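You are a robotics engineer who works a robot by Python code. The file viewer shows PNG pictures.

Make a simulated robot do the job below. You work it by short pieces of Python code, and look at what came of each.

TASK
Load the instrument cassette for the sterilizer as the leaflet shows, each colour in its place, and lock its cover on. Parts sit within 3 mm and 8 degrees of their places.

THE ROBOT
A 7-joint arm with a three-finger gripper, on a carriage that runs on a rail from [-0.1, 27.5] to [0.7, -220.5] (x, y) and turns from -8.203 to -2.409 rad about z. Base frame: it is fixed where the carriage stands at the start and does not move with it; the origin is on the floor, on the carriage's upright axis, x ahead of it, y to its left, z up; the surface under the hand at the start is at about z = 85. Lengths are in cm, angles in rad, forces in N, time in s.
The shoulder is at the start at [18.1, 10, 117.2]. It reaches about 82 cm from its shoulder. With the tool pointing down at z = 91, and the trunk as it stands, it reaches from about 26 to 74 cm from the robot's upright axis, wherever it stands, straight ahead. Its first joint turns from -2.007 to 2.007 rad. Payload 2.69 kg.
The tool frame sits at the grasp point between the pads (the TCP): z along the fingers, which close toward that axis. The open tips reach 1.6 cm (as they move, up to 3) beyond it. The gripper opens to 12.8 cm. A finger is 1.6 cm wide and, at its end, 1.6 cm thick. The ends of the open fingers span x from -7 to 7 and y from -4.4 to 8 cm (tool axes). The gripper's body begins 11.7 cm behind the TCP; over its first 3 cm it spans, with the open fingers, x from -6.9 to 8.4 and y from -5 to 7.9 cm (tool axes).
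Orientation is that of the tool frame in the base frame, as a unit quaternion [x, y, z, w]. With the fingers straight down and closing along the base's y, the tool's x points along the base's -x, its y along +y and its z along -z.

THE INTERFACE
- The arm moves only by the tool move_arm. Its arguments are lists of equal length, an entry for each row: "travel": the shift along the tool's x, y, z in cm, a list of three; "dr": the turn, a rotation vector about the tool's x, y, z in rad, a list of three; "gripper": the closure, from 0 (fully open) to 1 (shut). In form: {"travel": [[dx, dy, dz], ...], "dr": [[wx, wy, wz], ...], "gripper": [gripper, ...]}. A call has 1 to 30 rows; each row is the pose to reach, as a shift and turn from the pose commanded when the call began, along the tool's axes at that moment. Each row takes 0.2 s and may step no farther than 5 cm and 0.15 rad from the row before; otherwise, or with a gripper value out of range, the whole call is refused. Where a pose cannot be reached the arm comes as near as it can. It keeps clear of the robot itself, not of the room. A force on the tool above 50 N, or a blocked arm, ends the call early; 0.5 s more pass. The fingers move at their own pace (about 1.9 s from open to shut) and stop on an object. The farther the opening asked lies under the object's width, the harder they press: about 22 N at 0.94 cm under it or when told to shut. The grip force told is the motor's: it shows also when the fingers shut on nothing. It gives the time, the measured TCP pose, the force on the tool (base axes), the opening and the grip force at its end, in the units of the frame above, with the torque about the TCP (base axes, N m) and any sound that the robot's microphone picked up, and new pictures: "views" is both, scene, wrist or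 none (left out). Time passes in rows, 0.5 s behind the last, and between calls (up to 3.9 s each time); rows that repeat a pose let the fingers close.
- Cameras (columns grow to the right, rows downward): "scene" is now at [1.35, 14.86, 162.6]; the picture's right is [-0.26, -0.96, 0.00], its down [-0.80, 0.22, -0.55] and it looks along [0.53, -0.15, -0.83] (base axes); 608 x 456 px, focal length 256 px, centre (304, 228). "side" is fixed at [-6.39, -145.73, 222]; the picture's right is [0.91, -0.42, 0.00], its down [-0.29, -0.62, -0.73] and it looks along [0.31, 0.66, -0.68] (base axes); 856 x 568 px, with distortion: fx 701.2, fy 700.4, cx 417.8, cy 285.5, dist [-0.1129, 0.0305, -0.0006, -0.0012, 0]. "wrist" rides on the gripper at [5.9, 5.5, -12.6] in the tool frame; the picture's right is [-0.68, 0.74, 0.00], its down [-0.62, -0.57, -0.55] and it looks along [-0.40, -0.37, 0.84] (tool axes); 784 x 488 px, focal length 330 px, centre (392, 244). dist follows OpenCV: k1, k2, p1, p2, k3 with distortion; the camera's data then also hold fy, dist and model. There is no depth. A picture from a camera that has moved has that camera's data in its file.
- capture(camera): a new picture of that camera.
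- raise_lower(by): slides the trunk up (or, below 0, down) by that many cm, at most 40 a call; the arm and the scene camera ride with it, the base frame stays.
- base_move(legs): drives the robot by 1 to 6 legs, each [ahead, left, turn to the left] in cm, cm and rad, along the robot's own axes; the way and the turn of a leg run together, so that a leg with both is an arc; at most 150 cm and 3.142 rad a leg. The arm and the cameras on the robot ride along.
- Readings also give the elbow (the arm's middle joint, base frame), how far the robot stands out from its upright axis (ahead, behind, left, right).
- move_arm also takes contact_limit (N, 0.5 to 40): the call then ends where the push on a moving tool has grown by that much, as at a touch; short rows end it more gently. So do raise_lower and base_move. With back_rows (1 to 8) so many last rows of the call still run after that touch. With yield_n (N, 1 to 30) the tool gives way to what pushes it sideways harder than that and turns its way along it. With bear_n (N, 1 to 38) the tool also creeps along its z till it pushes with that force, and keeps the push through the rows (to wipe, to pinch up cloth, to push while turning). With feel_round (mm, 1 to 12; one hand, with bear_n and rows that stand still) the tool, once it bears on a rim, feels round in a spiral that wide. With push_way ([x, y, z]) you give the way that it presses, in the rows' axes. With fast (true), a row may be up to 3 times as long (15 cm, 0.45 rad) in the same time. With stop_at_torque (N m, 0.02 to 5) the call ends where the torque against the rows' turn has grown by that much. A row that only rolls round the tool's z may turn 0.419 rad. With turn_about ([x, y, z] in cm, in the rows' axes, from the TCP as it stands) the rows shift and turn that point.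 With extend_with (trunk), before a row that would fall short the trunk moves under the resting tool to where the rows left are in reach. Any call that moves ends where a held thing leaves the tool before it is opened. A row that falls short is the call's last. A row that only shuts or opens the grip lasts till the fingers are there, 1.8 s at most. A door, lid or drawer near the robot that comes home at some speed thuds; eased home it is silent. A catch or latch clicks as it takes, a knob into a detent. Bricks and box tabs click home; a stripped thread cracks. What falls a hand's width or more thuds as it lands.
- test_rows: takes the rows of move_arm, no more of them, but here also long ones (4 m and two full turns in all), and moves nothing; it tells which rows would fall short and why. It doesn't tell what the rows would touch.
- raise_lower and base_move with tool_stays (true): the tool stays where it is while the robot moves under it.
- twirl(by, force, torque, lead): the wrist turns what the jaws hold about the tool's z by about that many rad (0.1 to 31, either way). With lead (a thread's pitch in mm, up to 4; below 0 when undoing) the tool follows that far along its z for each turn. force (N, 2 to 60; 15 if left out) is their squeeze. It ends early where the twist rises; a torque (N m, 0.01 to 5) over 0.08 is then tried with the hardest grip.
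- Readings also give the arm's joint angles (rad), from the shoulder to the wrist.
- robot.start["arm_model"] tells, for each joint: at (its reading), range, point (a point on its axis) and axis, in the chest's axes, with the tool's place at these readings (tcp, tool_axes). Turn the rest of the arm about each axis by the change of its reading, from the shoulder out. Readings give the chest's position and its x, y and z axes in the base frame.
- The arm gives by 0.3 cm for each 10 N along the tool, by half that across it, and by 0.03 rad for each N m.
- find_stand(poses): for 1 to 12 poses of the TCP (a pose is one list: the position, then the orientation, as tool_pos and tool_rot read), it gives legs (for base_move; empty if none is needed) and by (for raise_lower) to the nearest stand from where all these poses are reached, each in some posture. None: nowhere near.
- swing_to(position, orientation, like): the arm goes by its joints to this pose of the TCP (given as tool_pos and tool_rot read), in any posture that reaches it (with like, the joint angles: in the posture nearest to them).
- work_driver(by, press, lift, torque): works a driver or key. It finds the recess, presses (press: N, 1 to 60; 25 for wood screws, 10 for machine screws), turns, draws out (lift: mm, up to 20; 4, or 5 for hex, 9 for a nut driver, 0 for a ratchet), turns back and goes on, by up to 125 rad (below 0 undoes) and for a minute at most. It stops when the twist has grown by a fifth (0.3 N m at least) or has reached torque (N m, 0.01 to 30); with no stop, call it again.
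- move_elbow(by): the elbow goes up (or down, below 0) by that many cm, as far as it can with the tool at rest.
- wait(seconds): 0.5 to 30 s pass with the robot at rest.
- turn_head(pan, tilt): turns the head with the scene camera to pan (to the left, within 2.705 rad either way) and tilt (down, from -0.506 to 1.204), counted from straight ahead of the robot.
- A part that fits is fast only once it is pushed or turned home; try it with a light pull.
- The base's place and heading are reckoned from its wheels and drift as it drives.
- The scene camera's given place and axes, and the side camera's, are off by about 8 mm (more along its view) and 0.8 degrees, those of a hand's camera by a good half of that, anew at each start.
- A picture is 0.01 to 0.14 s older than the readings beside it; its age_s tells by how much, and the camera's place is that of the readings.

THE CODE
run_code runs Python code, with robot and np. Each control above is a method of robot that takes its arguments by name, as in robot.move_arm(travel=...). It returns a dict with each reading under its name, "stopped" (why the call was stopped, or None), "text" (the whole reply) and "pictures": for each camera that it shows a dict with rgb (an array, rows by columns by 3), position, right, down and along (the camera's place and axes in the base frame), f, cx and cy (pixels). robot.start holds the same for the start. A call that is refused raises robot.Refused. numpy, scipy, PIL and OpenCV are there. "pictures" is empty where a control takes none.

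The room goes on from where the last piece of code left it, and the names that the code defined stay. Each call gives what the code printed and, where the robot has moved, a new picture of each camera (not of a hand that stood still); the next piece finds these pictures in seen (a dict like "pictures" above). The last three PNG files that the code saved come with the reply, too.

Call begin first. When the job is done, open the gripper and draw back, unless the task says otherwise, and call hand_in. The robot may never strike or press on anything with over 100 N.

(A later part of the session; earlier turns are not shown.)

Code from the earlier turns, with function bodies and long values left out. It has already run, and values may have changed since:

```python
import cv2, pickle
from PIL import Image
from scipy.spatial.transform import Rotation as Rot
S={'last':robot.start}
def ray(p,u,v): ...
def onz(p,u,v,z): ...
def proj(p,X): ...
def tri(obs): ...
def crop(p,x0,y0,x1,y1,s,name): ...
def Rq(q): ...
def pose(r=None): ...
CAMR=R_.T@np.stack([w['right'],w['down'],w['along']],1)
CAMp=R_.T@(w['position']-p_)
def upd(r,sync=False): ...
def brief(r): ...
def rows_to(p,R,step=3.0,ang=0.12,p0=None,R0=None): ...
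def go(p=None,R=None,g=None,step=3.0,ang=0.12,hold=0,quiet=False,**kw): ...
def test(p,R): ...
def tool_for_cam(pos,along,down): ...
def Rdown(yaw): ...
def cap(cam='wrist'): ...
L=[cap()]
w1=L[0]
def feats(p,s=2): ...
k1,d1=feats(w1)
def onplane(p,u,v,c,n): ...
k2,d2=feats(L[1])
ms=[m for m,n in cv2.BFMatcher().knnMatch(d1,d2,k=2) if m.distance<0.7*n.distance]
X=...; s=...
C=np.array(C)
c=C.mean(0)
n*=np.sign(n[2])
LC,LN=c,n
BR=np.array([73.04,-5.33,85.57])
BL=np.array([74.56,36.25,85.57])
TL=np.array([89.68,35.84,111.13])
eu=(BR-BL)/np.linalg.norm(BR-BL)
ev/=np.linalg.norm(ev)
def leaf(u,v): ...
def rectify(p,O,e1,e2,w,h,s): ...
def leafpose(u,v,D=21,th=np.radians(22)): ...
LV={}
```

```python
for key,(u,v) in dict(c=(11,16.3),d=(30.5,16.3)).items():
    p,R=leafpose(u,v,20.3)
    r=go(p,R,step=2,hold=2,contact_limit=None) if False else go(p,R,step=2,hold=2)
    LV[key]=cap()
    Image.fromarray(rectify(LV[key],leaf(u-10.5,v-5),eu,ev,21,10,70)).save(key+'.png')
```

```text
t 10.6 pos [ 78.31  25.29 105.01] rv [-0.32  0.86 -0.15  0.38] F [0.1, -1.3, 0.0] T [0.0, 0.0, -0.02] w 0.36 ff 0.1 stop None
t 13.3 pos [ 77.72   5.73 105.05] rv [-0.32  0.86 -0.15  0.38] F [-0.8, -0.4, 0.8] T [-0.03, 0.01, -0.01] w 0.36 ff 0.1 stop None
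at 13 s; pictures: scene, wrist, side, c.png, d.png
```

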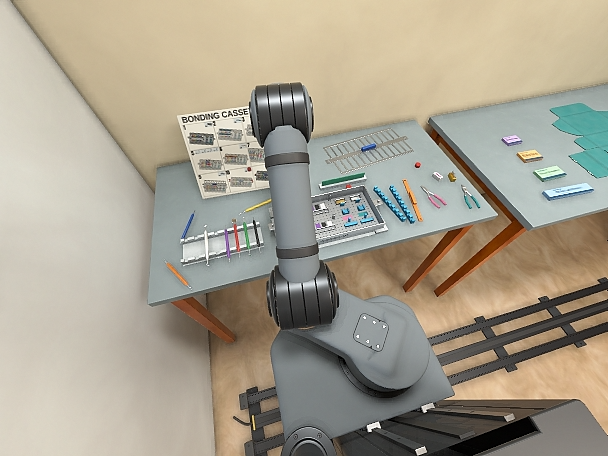

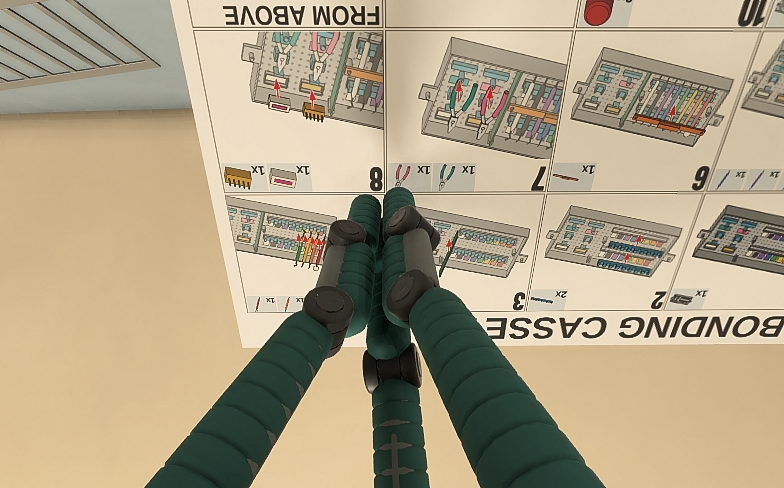

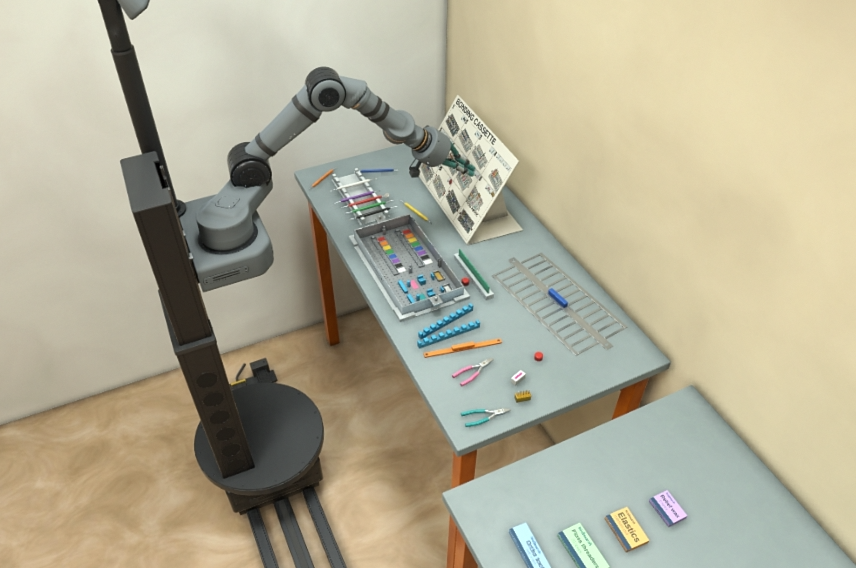

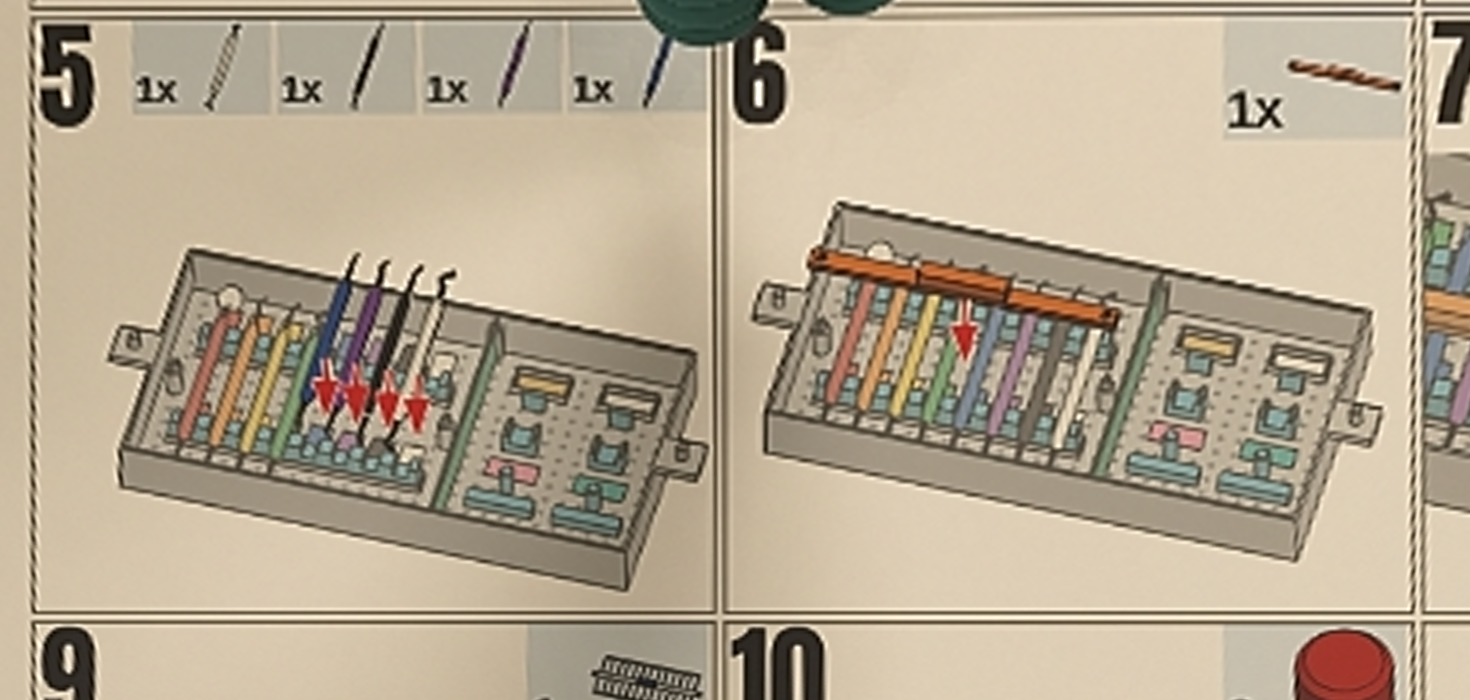

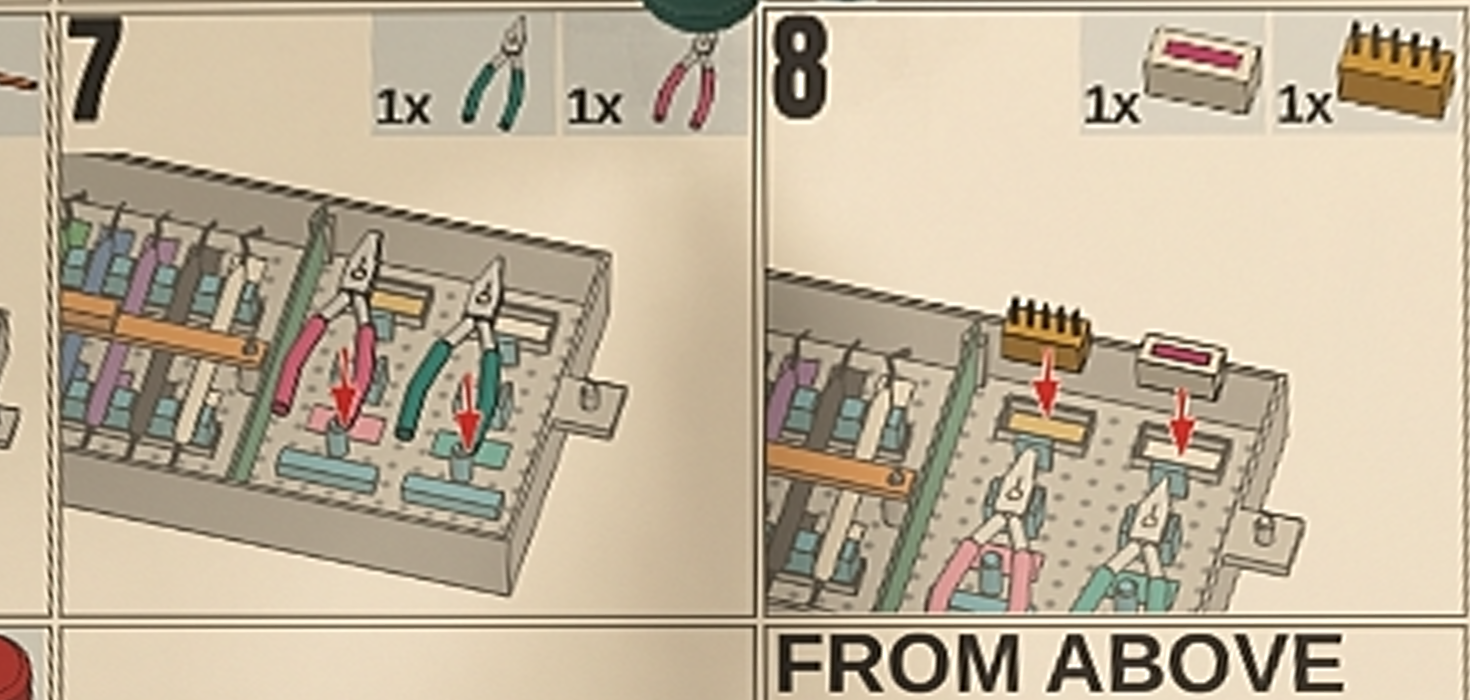

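```python
for key,(u,v) in dict(e=(30.5,24.8),f=(11,24.8)).items():
    p,R=leafpose(u,v,20.3); print(p, leaf(u,v)+LN*20.3)
    r=go(p,R,step=2,hold=2)
    LV[key]=cap()
    Image.fromarray(rectify(LV[key],leaf(u-10.5,v-5),eu,ev,21,10,70)).save(key+'.png')
```

```text
[73.36  6.03 97.73] [ 58.49   6.46 100.13]
t 14.9 pos [73.39  5.88 97.71] rv [-0.32  0.86 -0.15  0.38] F [-0.5, -0.4, 0.7] T [0.03, 0.01, -0.03] w 0.36 ff 0.0 stop None
[74.07 25.51 97.73] [ 59.2   25.95 100.13]
t 17.8 pos [74.08 25.42 97.56] rv [-0.32  0.86 -0.15  0.38] F [-0.3, 1.2, -0.8] T [0.0, 0.02, -0.02] w 0.36 ff 0.1 stop None
at 18 s; pictures: scene, wrist, side, e.png, f.png
```

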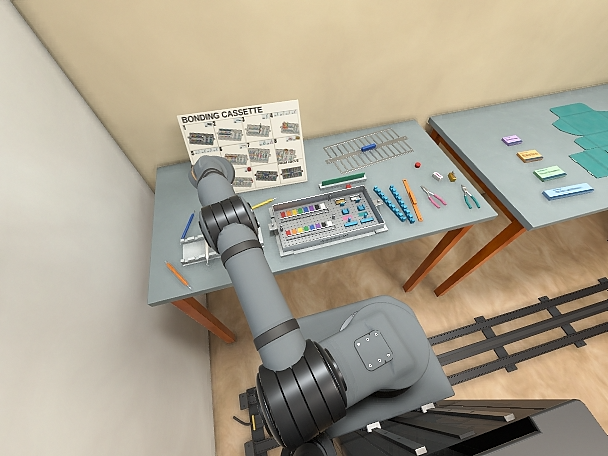

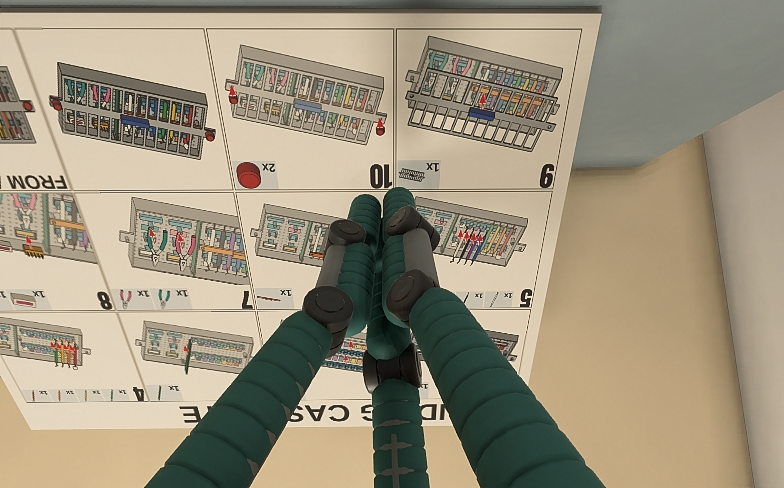

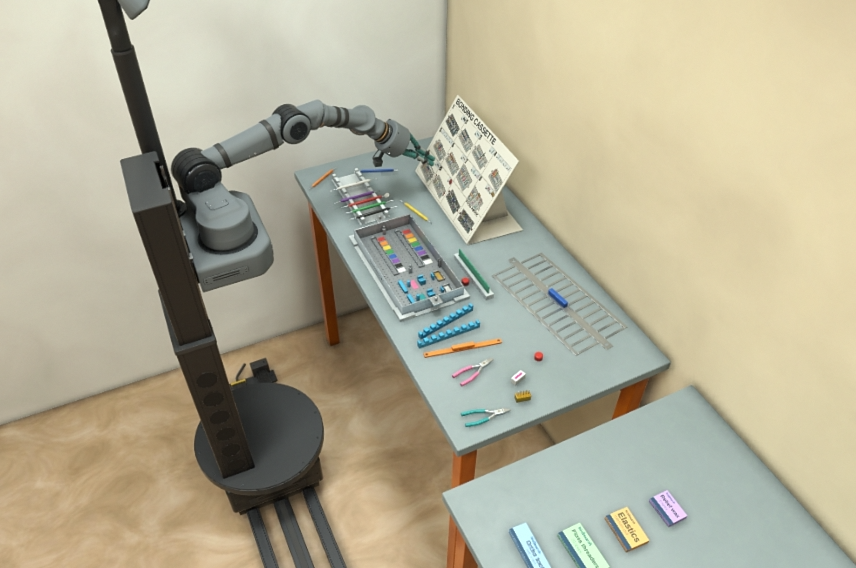

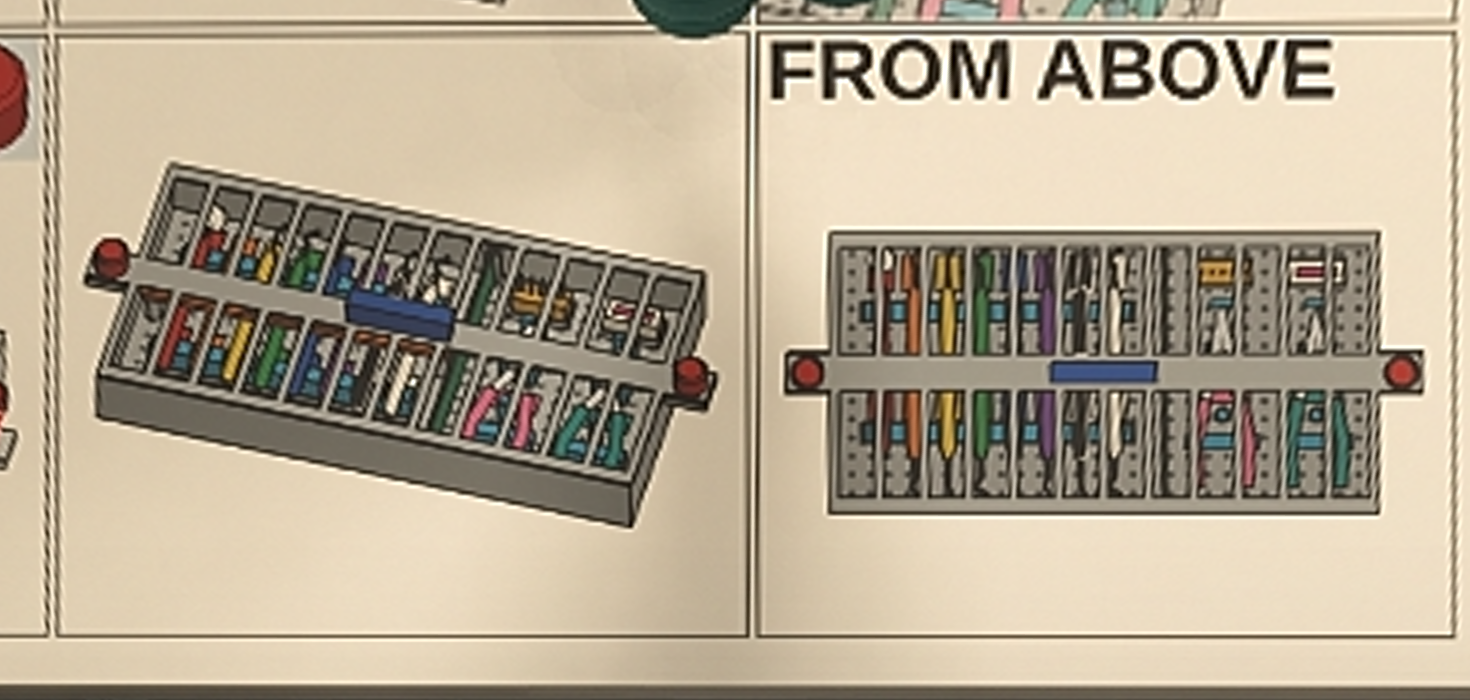

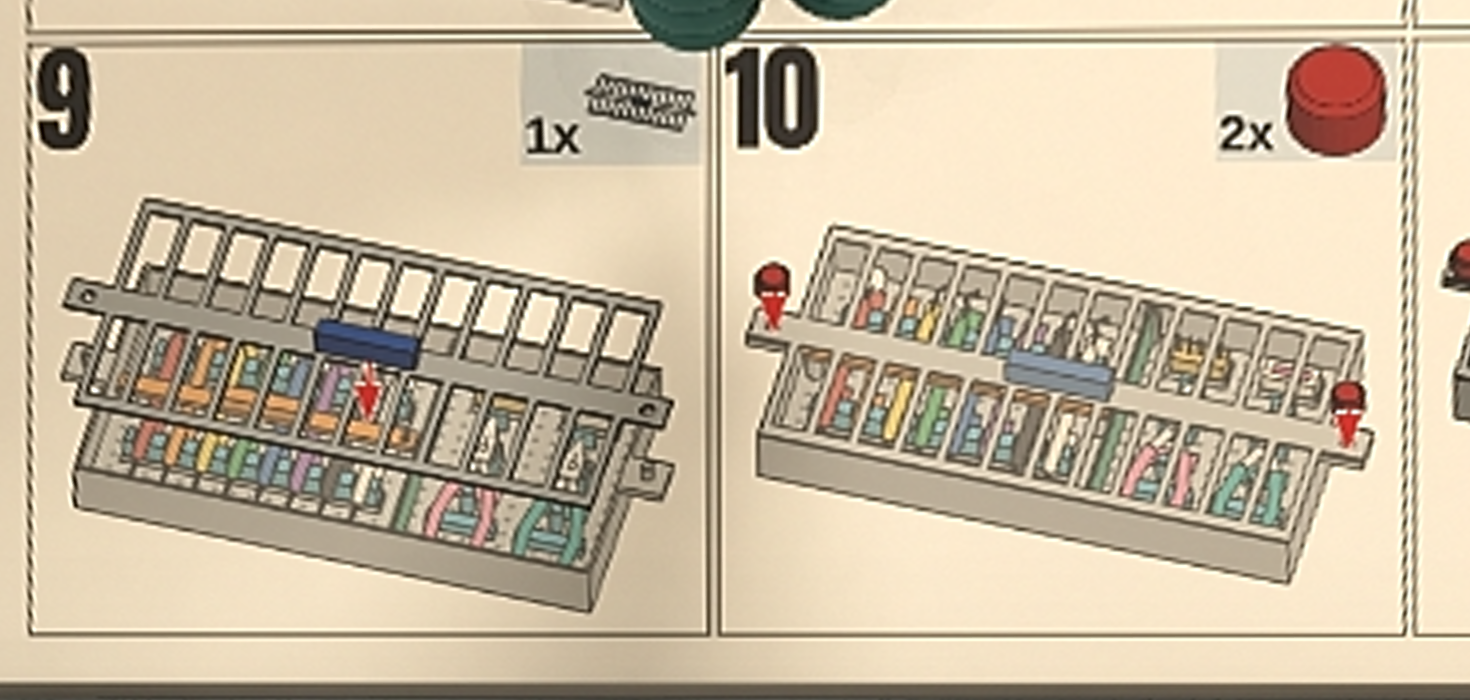

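```python
go(S['cp']+LN*10+[0,0,4],quiet=True)
p,R=tool_for_cam([50,-8,116],[0,0,-1],[1,0,0]); print(p,R[:,2],test(p,R))
go(p+[0,15,6],R,quiet=True)
r=go(p,R,g=0,hold=8)
V=[cap()]
crop(V[0],100,0,700,400,2.5,'a.png'); print(r['joint angles'])
```

```text
STOP: stopped in row 4: the arm was blocked (arm near the robot's body); the commanded pose is now the measured one
[ 49.86  -7.89 100.93] [-0.55  0.   -0.84] every row is in reach
t 25.7 pos [ 49.8   -7.92 101.1 ] rv [-0.35  0.89  0.1  -0.27] F [0.9, 0.1, -0.2] T [-0.04, 0.02, -0.02] w 12.81 ff 0.2 stop None
[-0.377, 0.675, 0.953, 1.229, -0.742, 1.834, -1.566]
at 26 s; pictures: scene, wrist, side, a.png
```

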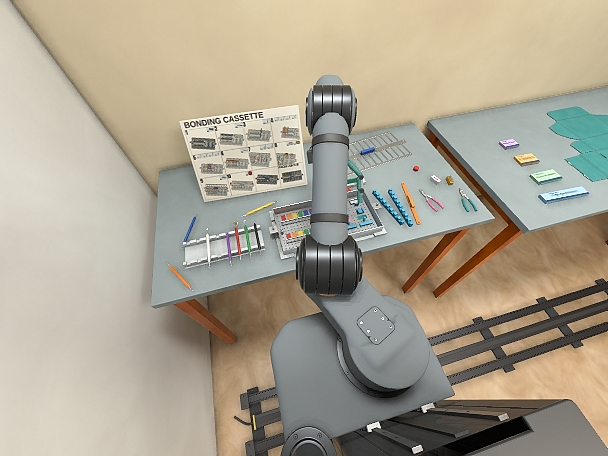

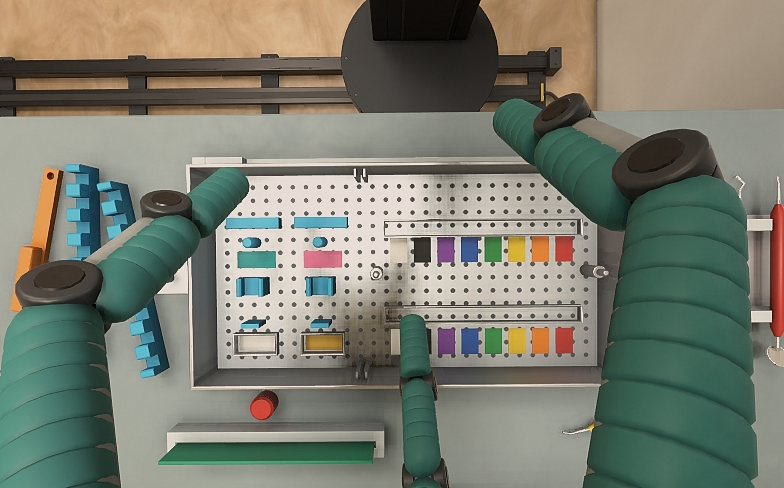

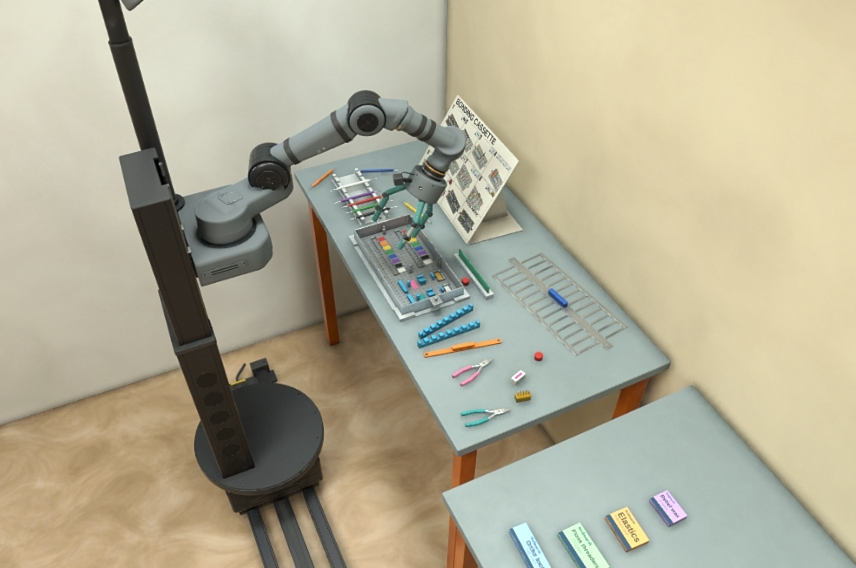

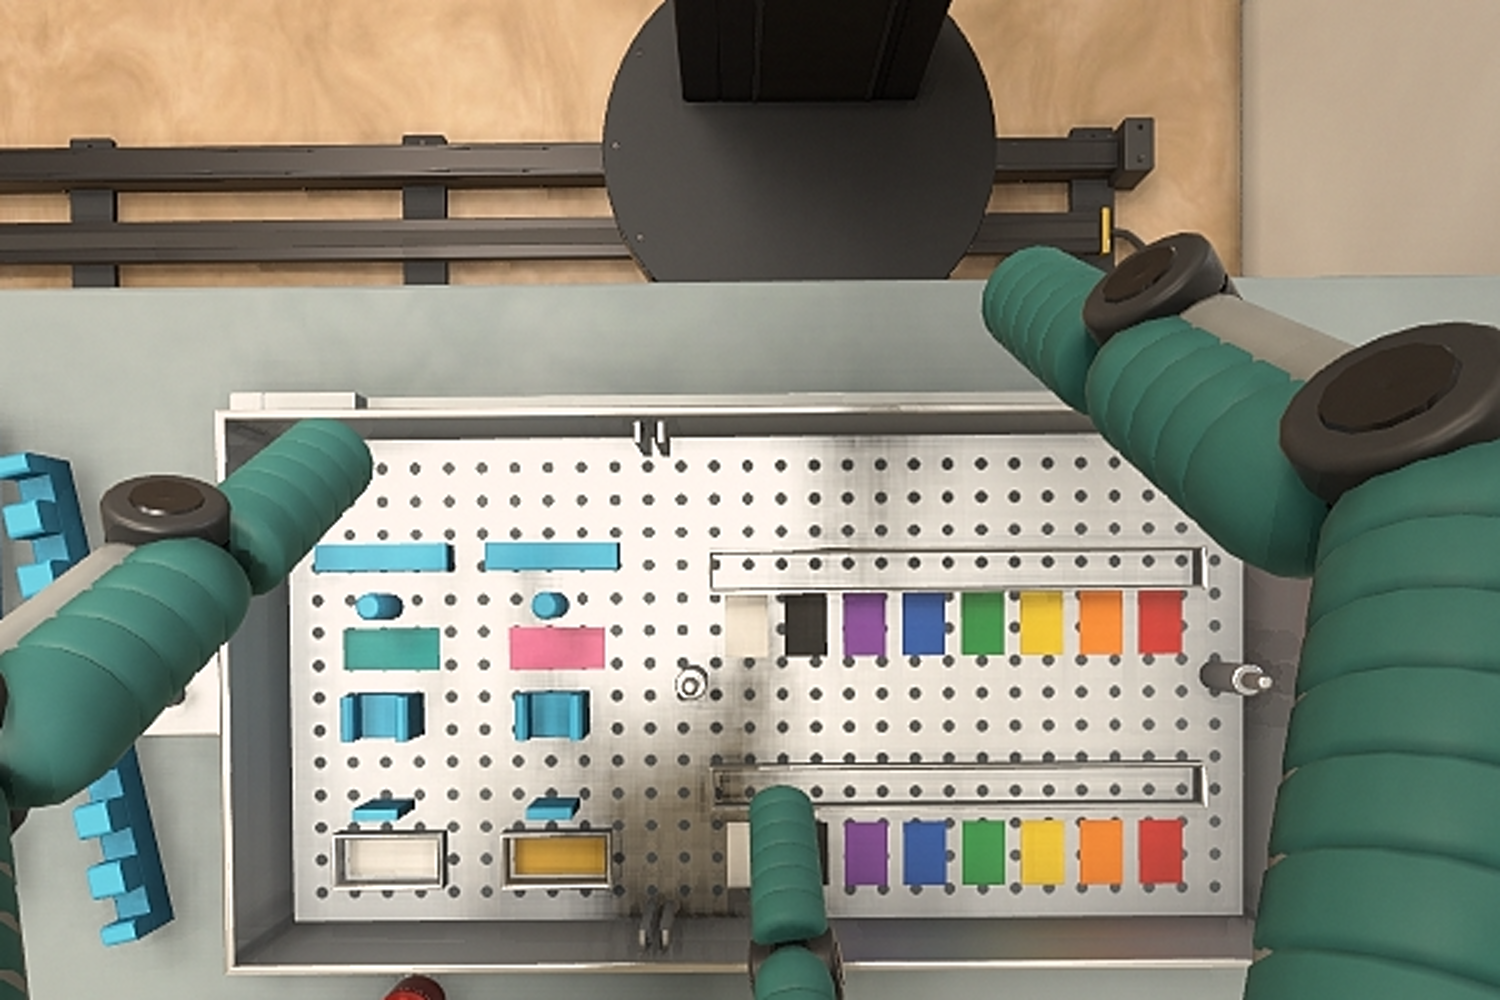

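```python
class Halt(Exception): pass
_go=go
def go(*a,ok=False,**k):
    r=_go(*a,**k)
    if r['stopped'] and not ok: brief(r); raise Halt(r['stopped'])
    return r
TC=np.array([52.5,-6,86.3])
for yaw,h,off in [(0.7,13,(0,0)),(1.5,11,(0,-4)),(2.3,14,(0,3)),(1.5,18,(0,5)),(0,10,(0,4)),(-0.8,12,(0,-5)),(-1.6,16,(0,2)),(-2.4,11,(0,0))]:
    R=Rdown(yaw); a=R@CAMR[:,2]
    p=TC+np.array([off[0],off[1],0])-a*(h/-a[2])*np.array([.6,.6,1])
    r=go(p,R,hold=3); V.append(cap()); print('   ',r['joint angles'],r['chest position'])
def sheet(ims,cols,name,s=0.5):
    ims=[cv2.resize(i['rgb'] if isinstance(i,dict) else i,None,fx=s,fy=s,interpolation=cv2.INTER_AREA if s<1 else cv2.INTER_CUBIC) for i in ims]
    while len(ims)%cols: ims.append(np.zeros_like(ims[0]))
    Image.fromarray(np.vstack([np.hstack(ims[i:i+cols]) for i in range(0,len(ims),cols)])).save(name)
sheet(V,3,'a.png',0.65)
```

```text
t 27.5 pos [47.35 -5.97 99.48] rv [-0.34  0.94  0.    0.  ] F [0.3, -0.6, -0.3] T [-0.01, 0.0, -0.02] w 12.81 ff 0.0 stop None
    [-0.925, 1.45, 0.593, 1.838, -0.215, 0.827, -1.447] [0.06, 0.05, 120.97]
t 29.5 pos [ 49.38 -13.12  97.74] rv [-0.68  0.73  0.    0.  ] F [0.1, -0.5, 0.1] T [0.0, 0.01, 0.0] w 12.81 ff 0.1 stop None
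    [-0.709, 1.349, 0.698, 1.714, -0.222, 0.855, -2.365] [-0.03, 0.01, 120.84]
t 31.7 pos [ 52.55  -8.6  100.63] rv [ 0.91 -0.41 -0.    0.  ] F [0.3, 0.4, 0.4] T [0.02, 0.03, -0.04] w 12.81 ff 0.1 stop None
    [-0.602, 1.079, 0.606, 1.768, -0.239, 0.899, -3.018] [-0.0, 0.08, 121.24]
t 33.9 pos [ 47.34  -5.93 104.37] rv [-0.68  0.73 -0.    0.  ] F [0.1, 0.8, 0.1] T [-0.01, -0.02, -0.02] w 12.81 ff 0.0 stop None
    [-0.737, 1.243, 0.415, 1.925, -0.246, 0.932, -2.258] [-0.03, 0.1, 121.24]
t 37.1 pos [49.57  0.56 96.37] rv [-0.  1. -0.  0.] F [0.3, 0.3, -0.8] T [0.0, 0.01, -0.02] w 12.81 ff 0.0 stop None
    [-0.962, 1.302, 0.668, 1.869, -0.187, 0.698, -0.517] [-0.0, 0.1, 121.24]
t 39.3 pos [52.55 -6.21 98.55] rv [ 0.39  0.92 -0.    0.  ] F [-0.8, 0.2, 0.0] T [0.02, 0.01, 0.03] w 12.81 ff 0.0 stop None
    [-0.901, 1.365, 0.757, 1.609, -0.244, 0.904, 0.101] [-0.01, -0.03, 122.28]
t 41.3 pos [ 56.73   0.24 102.48] rv [0.72 0.7  0.   0.  ] F [0.2, -0.7, 0.5] T [-0.04, -0.02, -0.01] w 12.81 ff 0.1 stop None
    [-0.93, 1.215, 0.75, 1.428, -0.307, 1.127, 1.009] [0.0, -0.01, 122.28]
t 43.5 pos [57.   -6.13 97.53] rv [ 0.93  0.36 -0.    0.  ] F [-1.1, 0.4, -0.5] T [0.0, 0.03, -0.04] w 12.81 ff 0.1 stop None
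    [-0.92, 1.339, 0.913, 1.319, -0.291, 1.065, 1.698] [-0.01, -0.02, 122.48]
at 43 s; pictures: scene, wrist, side, a.png
```

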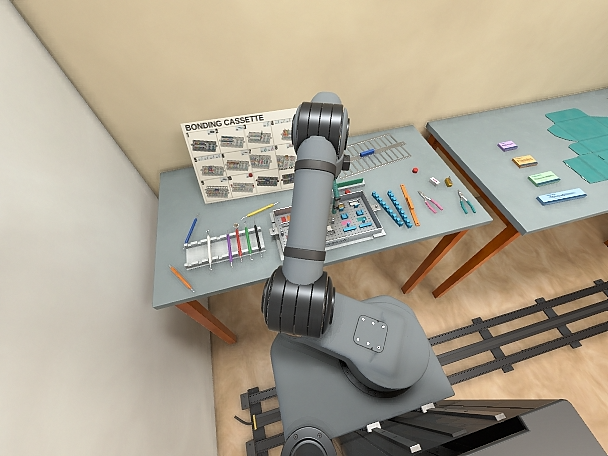

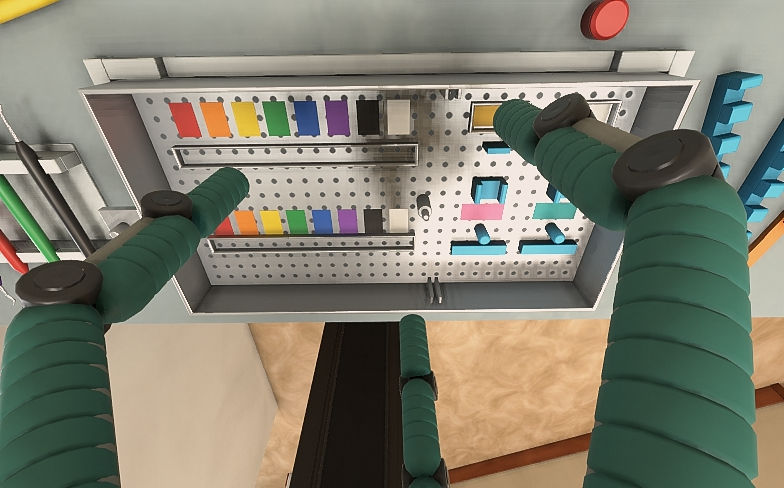

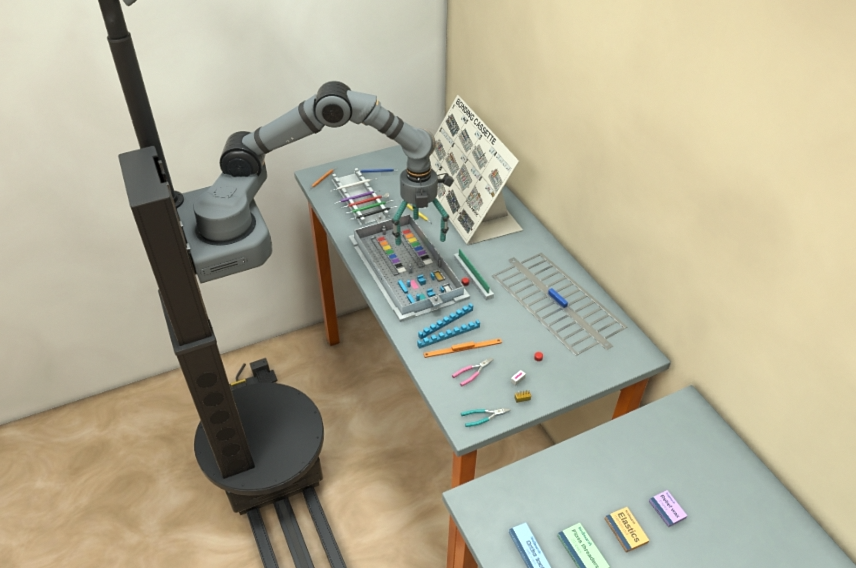

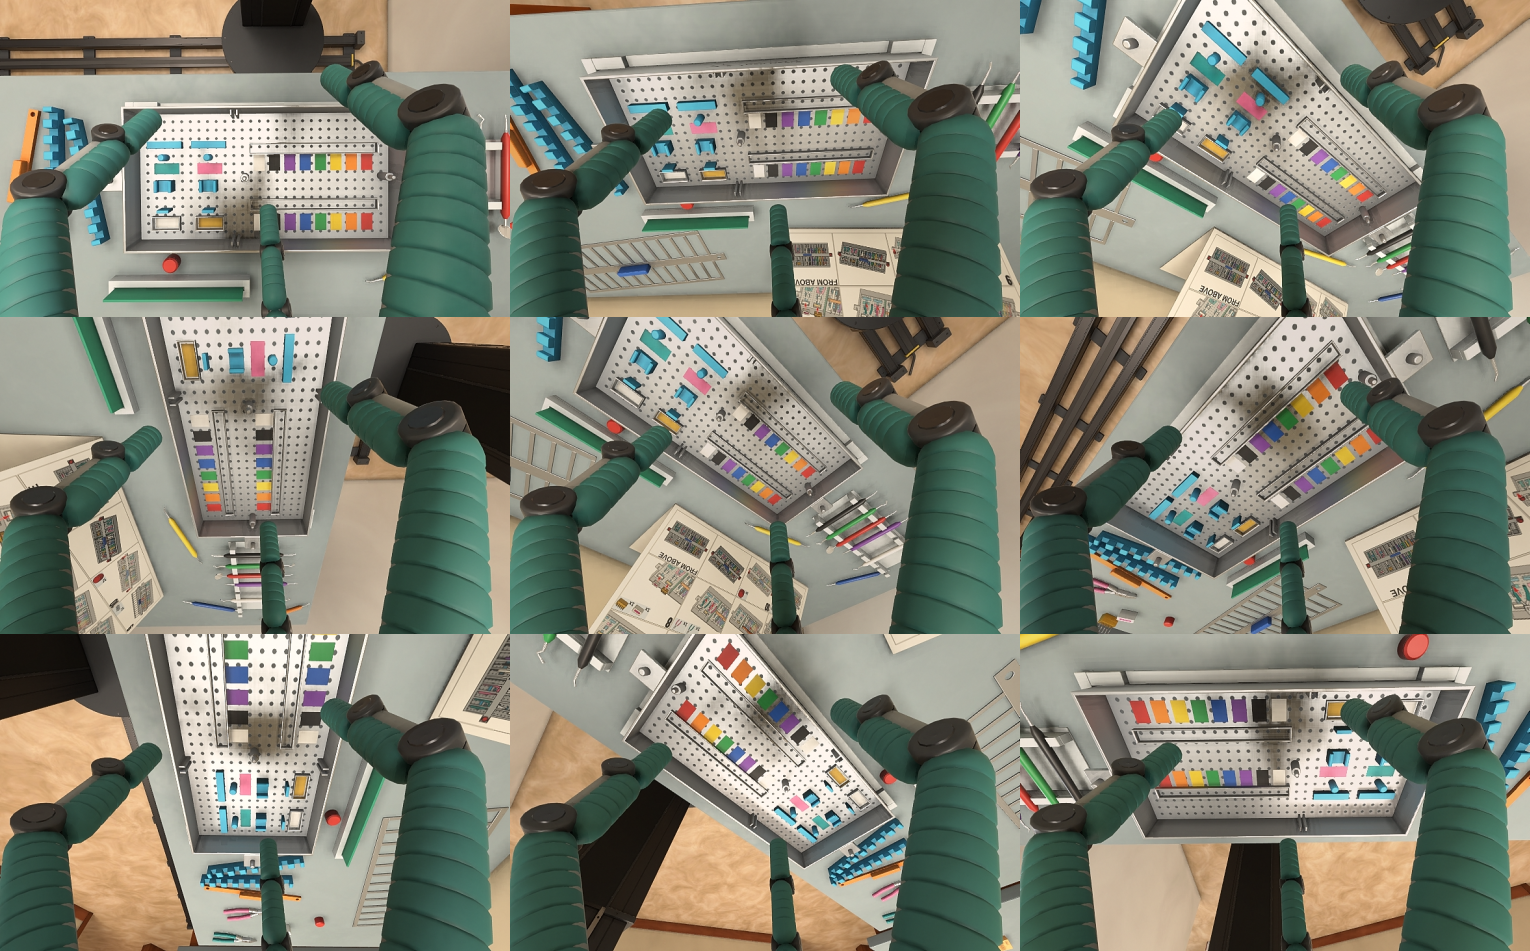

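```python
from scipy.optimize import least_squares
from scipy import ndimage as ndi
def camR(p): return np.stack([p['right'],p['down'],p['along']],1)
def orth(R): U,_,Vt=np.linalg.svd(R); return U@Vt
def setcam(p,pos,R):
    q=dict(p); q['position']=np.array(pos); q['right'],q['down'],q['along']=R[:,0],R[:,1],R[:,2]; return q
def top(p,x0,x1,y0,y1,z,s):
    # picture as the robot sees the table: up = +x, right = -y
    return rectify(p,np.array([x1,y1,z]),np.array([0,-1.,0]),np.array([-1.,0,0]),y1-y0,x1-x0,s)
def dots(p,z=86.3,s=25,box=(40,66,-27,15),thr=0.8):
    im=cv2.cvtColor(top(p,*box,z,s),cv2.COLOR_RGB2GRAY).astype(np.float32)
    yy,xx=np.mgrid[-10:11,-10:11]; T=cv2.GaussianBlur((np.hypot(xx,yy)>0.2*s).astype(np.float32),(0,0),1.2)
    m=cv2.matchTemplate(im,T,cv2.TM_CCOEFF_NORMED); m2=cv2.matchTemplate(im,T,cv2.TM_CCOEFF)
    pk=np.argwhere((m==ndi.maximum_filter(m,9))&(m>thr)&(m2>1000)); out=[]
    for r,c in pk:
        if not(0<r<m.shape[0]-1 and 0<c<m.shape[1]-1): continue
        dr=.5*(m[r-1,c]-m[r+1,c])/(m[r-1,c]-2*m[r,c]+m[r+1,c]); dc=.5*(m[r,c-1]-m[r,c+1])/(m[r,c-1]-2*m[r,c]+m[r,c+1])
        out.append([box[1]-(r+dr+10)/s, box[3]-(c+dc+10)/s, z])
    out=np.array(out); return out, proj(p,out)
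D=[dots(p) for p in V]; print([len(d[0]) for d in D])
W,uv=D[0]
# grid in view 0: pixel anchors
H=cv2.getPerspectiveTransform(np.float32([[0,0],[26,0+13],[0,13],[22,0]]),np.float32([[0,0],[0,0],[0,0],[0,0]])+np.float32([[100+382/2.5,468/2.5],[100+1215/2.5,887/2.5],[100+386/2.5,893/2.5],[100+1114/2.5,463/2.5]])) if False else None
sheet([top(p,40,66,-27,15,86.3,12) for p in V],3,'a.png',1)
print(np.sort(W[:,0])[[0,-1]],np.sort(W[:,1])[[0,-1]])
```

```text
[211, 159, 177, 176, 200, 163, 143, 204, 150]
[44.67 60.24] [-22.81   9.65]
at 43 s; pictures: a.png
```

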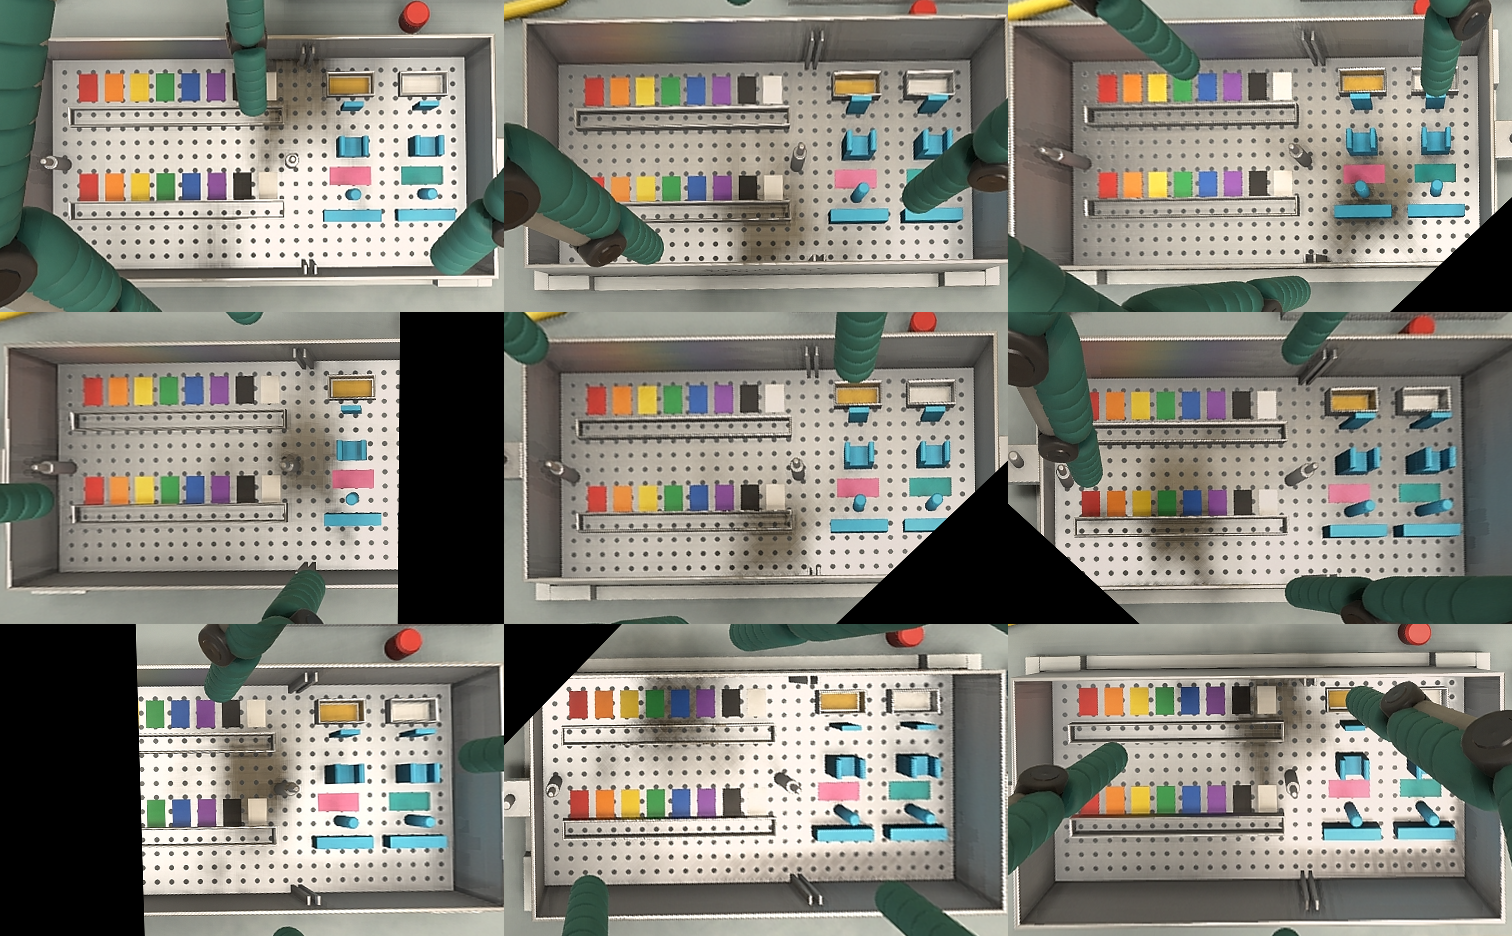

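```python
def purple(p,z=86.3,s=20,box=(40,66,-27,15)):
    h=cv2.cvtColor(top(p,*box,z,s),cv2.COLOR_RGB2HSV)
    m=(h[...,0]>128)&(h[...,0]<150)&(h[...,1]>80)&(h[...,2]>50)
    lab,n=ndi.label(m); cs=[]
    for i in range(1,n+1):
        if (lab==i).sum()>600:
            r,c=ndi.center_of_mass(lab==i); cs.append([box[1]-r/s,box[3]-c/s])
    return np.array(sorted(cs))
PU=[purple(p) for p in V]; print([x.round(2).tolist() for x in PU])
def grow(W,anchor,ga,pitch=1.2):
    # returns grid indices (i along x, j along y)
    G=(W[:,:2]-anchor)/pitch+ga; d=np.linalg.norm(W[:,:2]-anchor,axis=1)
    for rad in (4,6,9,13,20,30,30):
        I=np.round(G); ok=(d<rad)&(np.linalg.norm(G-I,axis=1)<(0.35 if rad<5 else 0.2))
        if rad<7:
            A=np.linalg.lstsq(np.c_[W[ok,:2],np.ones(ok.sum())],I[ok],rcond=None)[0]; G=np.c_[W[:,:2],np.ones(len(W))]@A
        else:
            H,_=cv2.findHomography(W[ok,:2],I[ok],0); G=cv2.perspectiveTransform(W[None,:,:2],H)[0]
    I=np.round(G); ok=np.linalg.norm(G-I,axis=1)<0.06
    return I,ok,H
W=D[0][0]; k=np.argmin(np.linalg.norm(W[:,:2]-[52.5,-3],axis=1))
I,ok,H=grow(W,W[k,:2],np.zeros(2)); ga=cv2.perspectiveTransform(PU[0][None,:1],H)[0,0]; print(ga,I[ok].min(0),I[ok].max(0))
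OB=[]
for p,d,pu in zip(V,D,PU):
    I,ok,H=grow(d[0],pu[0],ga); OB.append((I[ok],d[1][ok])); print(ok.sum(),I[ok].min(0),I[ok].max(0),cv2.perspectiveTransform(pu[None],H)[0].ravel())
```

```text
[[[50.53, -3.03], [58.8, -2.98]], [[50.38, -3.16], [58.49, -3.08]], [[50.73, -3.71], [58.8, -3.66]], [[51.24, -3.34], [59.53, -3.25]], [[50.58, -3.33], [58.78, -3.29]], [[50.15, -2.43], [58.27, -2.31]], [[50.38, -2.21], [58.55, -2.09]], [[51.14, -1.84], [59.45, -1.76]], [[51.35, -2.35], [59.67, -2.27]]]
[-2.11 -0.5 ] [ -7. -17.] [ 6. 10.]
211 [ -7. -17.] [ 6. 10.] [-2.11 -0.5   4.92 -0.52]
159 [ -7. -17.] [ 6. 10.] [-2.02 -0.51  4.91 -0.51]
177 [ -7. -17.] [ 6. 10.] [-2.07 -0.51  4.91 -0.51]
176 [ -7. -12.] [ 6. 10.] [-2.14 -0.51  4.92 -0.51]
200 [ -7. -17.] [ 6. 10.] [-2.06 -0.51  4.92 -0.53]
163 [ -7. -17.] [ 6. 10.] [-2.06 -0.52  4.91 -0.51]
143 [ -7. -17.] [6. 3.] [-2.07 -0.52  4.91 -0.5 ]
204 [ -7. -17.] [ 6. 10.] [-2.17 -0.52  4.92 -0.51]
150 [ -7. -17.] [ 6. 10.] [-2.21 -0.51  4.91 -0.52]
at 43 s; pictures: none, as the robot has not moved
```

```python
def Rz(a): return Rot.from_euler('z',a).as_matrix()
def gridpts(I,pitch=1.2): return np.c_[(I[:,0]+0.5)*pitch,(I[:,1]+3.5)*pitch,np.zeros(len(I))]   # tray frame: centre of the dot field
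def pnp(p,I,uv,f=None,c=None):
    f=f or p['f']; c=c or (p['cx'],p['cy'])
    K=np.array([[f,0,c[0]],[0,f,c[1]],[0,0,1]])
    ok,rv,tv=cv2.solvePnP(gridpts(I),uv.astype(float),K,None)
    R=cv2.Rodrigues(rv)[0]; e=cv2.projectPoints(gridpts(I),rv,tv,K,None)[0][:,0]-uv
    return (-R.T@tv).ravel(),R.T,np.sqrt((e**2).mean())
ret=cv2.calibrateCamera([gridpts(I).astype(np.float32) for I,uv in OB],[uv.astype(np.float32) for I,uv in OB],(784,488),np.array([[329.8,0,392],[0,329.8,244],[0,0,1]]),np.zeros(5),flags=cv2.CALIB_USE_INTRINSIC_GUESS|cv2.CALIB_FIX_K3|cv2.CALIB_FIX_K2|cv2.CALIB_ZERO_TANGENT_DIST)
print(ret[0],ret[1].ravel(),ret[2].round(4).tolist())
PN=[pnp(p,*o,c=(391.5,243.5)) for p,o in zip(V,OB)]; print([round(x[2],3) for x in PN])
def fit(mode):
    def res(x):
        Rm=Rot.from_rotvec(x[3:6]).as_matrix(); Rt=Rot.from_rotvec(x[9:12]).as_matrix(); out=[]
        for p,(t,R,_) in zip(V,PN):
            if mode=='cam': b,Rb=p['position'],orth(camR(p))
            else: b,Rb=p['tp']+p['tR']@CAMp,p['tR']@orth(CAMR)
            c=b+Rb@x[:3]; Rc=Rb@Rm
            out+=list(c-(x[6:9]+Rt@t*x[12]))+list(25*Rot.from_matrix(Rc.T@Rt@R).as_rotvec())
        return np.array(out)
    s=least_squares(res,np.r_[np.zeros(6),52.5,-6,86.3,0,0,0,1]); return s
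for m in ('cam','tool'):
    s=fit(m); print(m,s.x.round(4).tolist()); print(s.fun.reshape(-1,6)); print('sd',np.sqrt(np.diag(np.linalg.inv(s.jac.T@s.jac))*(s.fun**2).mean()).round(4).tolist())
```

```text
0.3439599270057112 [557.79   0.   393.17   0.   542.84 543.59   0.     0.     1.  ] [0.0048, 0.0, 0.0, 0.0, 0.0]
[np.float64(0.568), np.float64(0.451), np.float64(0.442), np.float64(0.497), np.float64(0.422), np.float64(0.452), np.float64(0.494), np.float64(0.398), np.float64(0.478)]
cam [0.4914, -0.0831, 0.3667, -0.0121, -0.0036, -0.0019, 52.8011, -6.2443, 85.7339, -0.0017, 0.0038, 0.0105, 1.0045]
[[-0.01  0.02 -0.04  0.04 -0.05  0.01]
 [ 0.31  0.03  0.28 -0.24  0.1   0.04]
 [ 0.21 -0.21 -0.19 -0.01 -0.15 -0.09]
 [-0.21 -0.54 -0.29  0.5   0.17  0.08]
 [ 0.26  0.05  0.38 -0.24 -0.17 -0.16]
 [ 0.21  0.33 -0.09  0.03  0.25  0.12]
 [-0.09  0.34 -0.41  0.44  0.01  0.04]
 [-0.31  0.24  0.1  -0.16 -0.32 -0.12]
 [-0.37 -0.25  0.25 -0.35  0.16  0.09]]
sd [0.1698, 0.2428, 0.5563, 0.0032, 0.0072, 0.0113, 0.1149, 0.1139, 0.5002, 0.0031, 0.003, 0.0128, 0.0203]
tool [0.5864, -0.057, 0.435, -0.0141, -0.0048, 0.0, 52.8238, -6.3304, 85.7852, -0.0024, 0.0035, 0.0096, 1.0014]
[[-0.   -0.02  0.01  0.03 -0.07  0.04]
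 [ 0.28  0.07  0.15 -0.28  0.1   0.03]
 [ 0.12 -0.26  0.07 -0.02 -0.16 -0.14]
 [-0.19 -0.53 -0.27  0.53  0.18  0.07]
 [ 0.33  0.09  0.3  -0.23 -0.15 -0.17]
 [ 0.18  0.41 -0.25  0.05  0.24  0.11]
 [ 0.05  0.32 -0.37  0.43 -0.03  0.05]
 [-0.56  0.13  0.19 -0.15 -0.24 -0.11]
 [-0.22 -0.2   0.16 -0.35  0.13  0.12]]
sd [0.1683, 0.2403, 0.5521, 0.0032, 0.0072, 0.0112, 0.1139, 0.1129, 0.4962, 0.0031, 0.003, 0.0127, 0.0201]
at 43 s; pictures: none, as the robot has not moved
```

```python
def gp(I,px,py): return np.c_[(I[:,0]+0.5)*px,(I[:,1]+3.5)*py,np.zeros(len(I))]
def bundle(mode,free_int=True,sp=0.06,sr=0.0015):
    n=len(V)
    def res(x,det=False):
        Rm=Rot.from_rotvec(x[3:6]).as_matrix(); Rt=Rot.from_rotvec(x[9:12]).as_matrix(); out=[]; pri=[]
        f,cx,cy,k1=x[14:18]
        for k,(p,(I,uv)) in enumerate(zip(V,OB)):
            e=x[18+6*k:24+6*k]
            if mode=='cam': b,Rb=p['position'],orth(camR(p))
            else: b,Rb=p['tp']+p['tR']@CAMp,p['tR']@orth(CAMR)
            c=b+Rb@x[:3]+e[:3]; Rc=Rot.from_rotvec(e[3:]).as_matrix()@Rb@Rm
            X=(gp(I,x[12],x[13])@Rt.T+x[6:9]-c)@Rc; q=X[:,:2]/X[:,2:]; q=q*(1+k1*(q**2).sum(1,keepdims=True))
            out.append((q*f+[cx,cy]-uv).ravel()); pri+=list(e[:3]/sp)+list(e[3:]/sr)
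        out=np.concatenate(out)
        if det: return np.sqrt((out**2).mean())
        w=1 if free_int else 1000
        return np.r_[out/0.15,pri,w*(f-329.8)/3,w*(cx-391.5)/3,w*(cy-243.5)/3,w*k1/0.02,x[9:11]/0.002]
    s=least_squares(res,np.r_[np.zeros(6),52.8,-6.3,85.8,0,0,0.01,1.2,1.2,329.8,391.5,243.5,0,np.zeros(6*n)],x_scale='jac')
    print(mode,'rms',res(s.x,True)); print(s.x[:18].round(4).tolist()); print('sd',np.sqrt(np.diag(np.linalg.inv(s.jac.T@s.jac)))[:18].round(4).tolist())
    e=s.x[18:].reshape(-1,6); print(np.c_[e[:,:3],e[:,3:]*1000]); return s
s1=bundle('cam'); s2=bundle('cam',False); s3=bundle('tool',False)
```

```text
cam rms 0.13398404112800233
[0.4111, -0.0558, 0.0697, -0.0083, -0.0019, 0.0033, 52.782, -6.2651, 85.4065, 0.0001, 0.0003, 0.0069, 1.2112, 1.2315, 330.5884, 391.5273, 243.7074, 0.0026]
sd [0.0371, 0.0764, 0.189, 0.0016, 0.0014, 0.0022, 0.0255, 0.0249, 0.1559, 0.0005, 0.0005, 0.0025, 0.0064, 0.0065, 0.7972, 0.0647, 0.5253, 0.0003]
[[ 0.02 -0.06  0.06 -0.71 -0.12  1.18]
 [-0.06  0.06 -0.11  0.96  0.93  0.4 ]
 [-0.09 -0.03  0.12  0.47  0.46  0.26]
 [-0.03  0.04 -0.03 -0.49 -0.26  0.07]
 [ 0.09 -0.01 -0.06  0.08 -0.58  0.5 ]
 [ 0.03  0.02 -0.05 -1.32  0.01 -0.65]
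 [ 0.05 -0.04  0.08  1.15 -1.95 -0.66]
 [-0.06 -0.03  0.06  0.55  1.58 -0.88]
 [ 0.06  0.05 -0.06 -0.77  0.37  0.36]]
cam rms 0.1360148945416497
[0.4173, -0.0605, 0.0791, -0.0079, -0.0023, 0.0041, 52.7835, -6.2671, 85.3932, -0.0001, 0.0003, 0.006, 1.2147, 1.2353, 329.7999, 391.5003, 243.5001, 0.0]
sd [0.0367, 0.0649, 0.147, 0.0005, 0.0014, 0.0022, 0.0254, 0.0249, 0.1338, 0.0005, 0.0005, 0.0025, 0.0064, 0.0065, 0.003, 0.003, 0.003, 0.0]
[[ 0.02 -0.06  0.06 -0.77  0.27  1.05]
 [-0.06  0.06 -0.11  0.86  0.91  0.47]
 [-0.1  -0.03  0.13 -0.01  0.32  0.09]
 [-0.03  0.05 -0.03 -0.5  -0.41 -0.02]
 [ 0.1  -0.02 -0.07  0.76 -0.67  0.85]
 [ 0.03  0.03 -0.05 -1.03 -0.03 -0.53]
 [ 0.05 -0.05  0.07  0.9  -1.88 -0.7 ]
 [-0.06 -0.02  0.06  0.55  1.52 -0.93]
 [ 0.06  0.05 -0.06 -0.81  0.41  0.31]]
tool rms 0.13602813353893478
[0.5098, -0.0319, 0.1487, -0.0099, -0.0033, 0.0059, 52.8009, -6.3433, 85.4508, -0.0003, 0.0003, 0.0053, 1.2108, 1.2313, 329.7999, 391.5003, 243.5001, 0.0]
sd [0.0367, 0.0647, 0.147, 0.0005, 0.0014, 0.0022, 0.0254, 0.0249, 0.1337, 0.0005, 0.0005, 0.0025, 0.0063, 0.0065, 0.003, 0.003, 0.003, 0.0]
[[ 0.01 -0.02  0.01 -1.33  0.13  0.18]
 [-0.04  0.02  0.02  0.63 -0.44  1.03]
 [-0.01  0.03 -0.14 -0.52 -0.82  1.48]
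 [-0.05  0.04 -0.06 -1.3  -0.22  0.69]
 [ 0.03 -0.06  0.    1.29  0.11  1.41]
 [ 0.05 -0.05  0.11 -0.67  0.88 -0.79]
 [-0.08 -0.04  0.04  0.8  -0.45 -2.23]
 [ 0.18  0.08 -0.02 -0.72 -0.75  0.32]
 [-0.08  0.    0.02 -0.31  0.97 -1.34]]
at 43 s; pictures: none, as the robot has not moved
```

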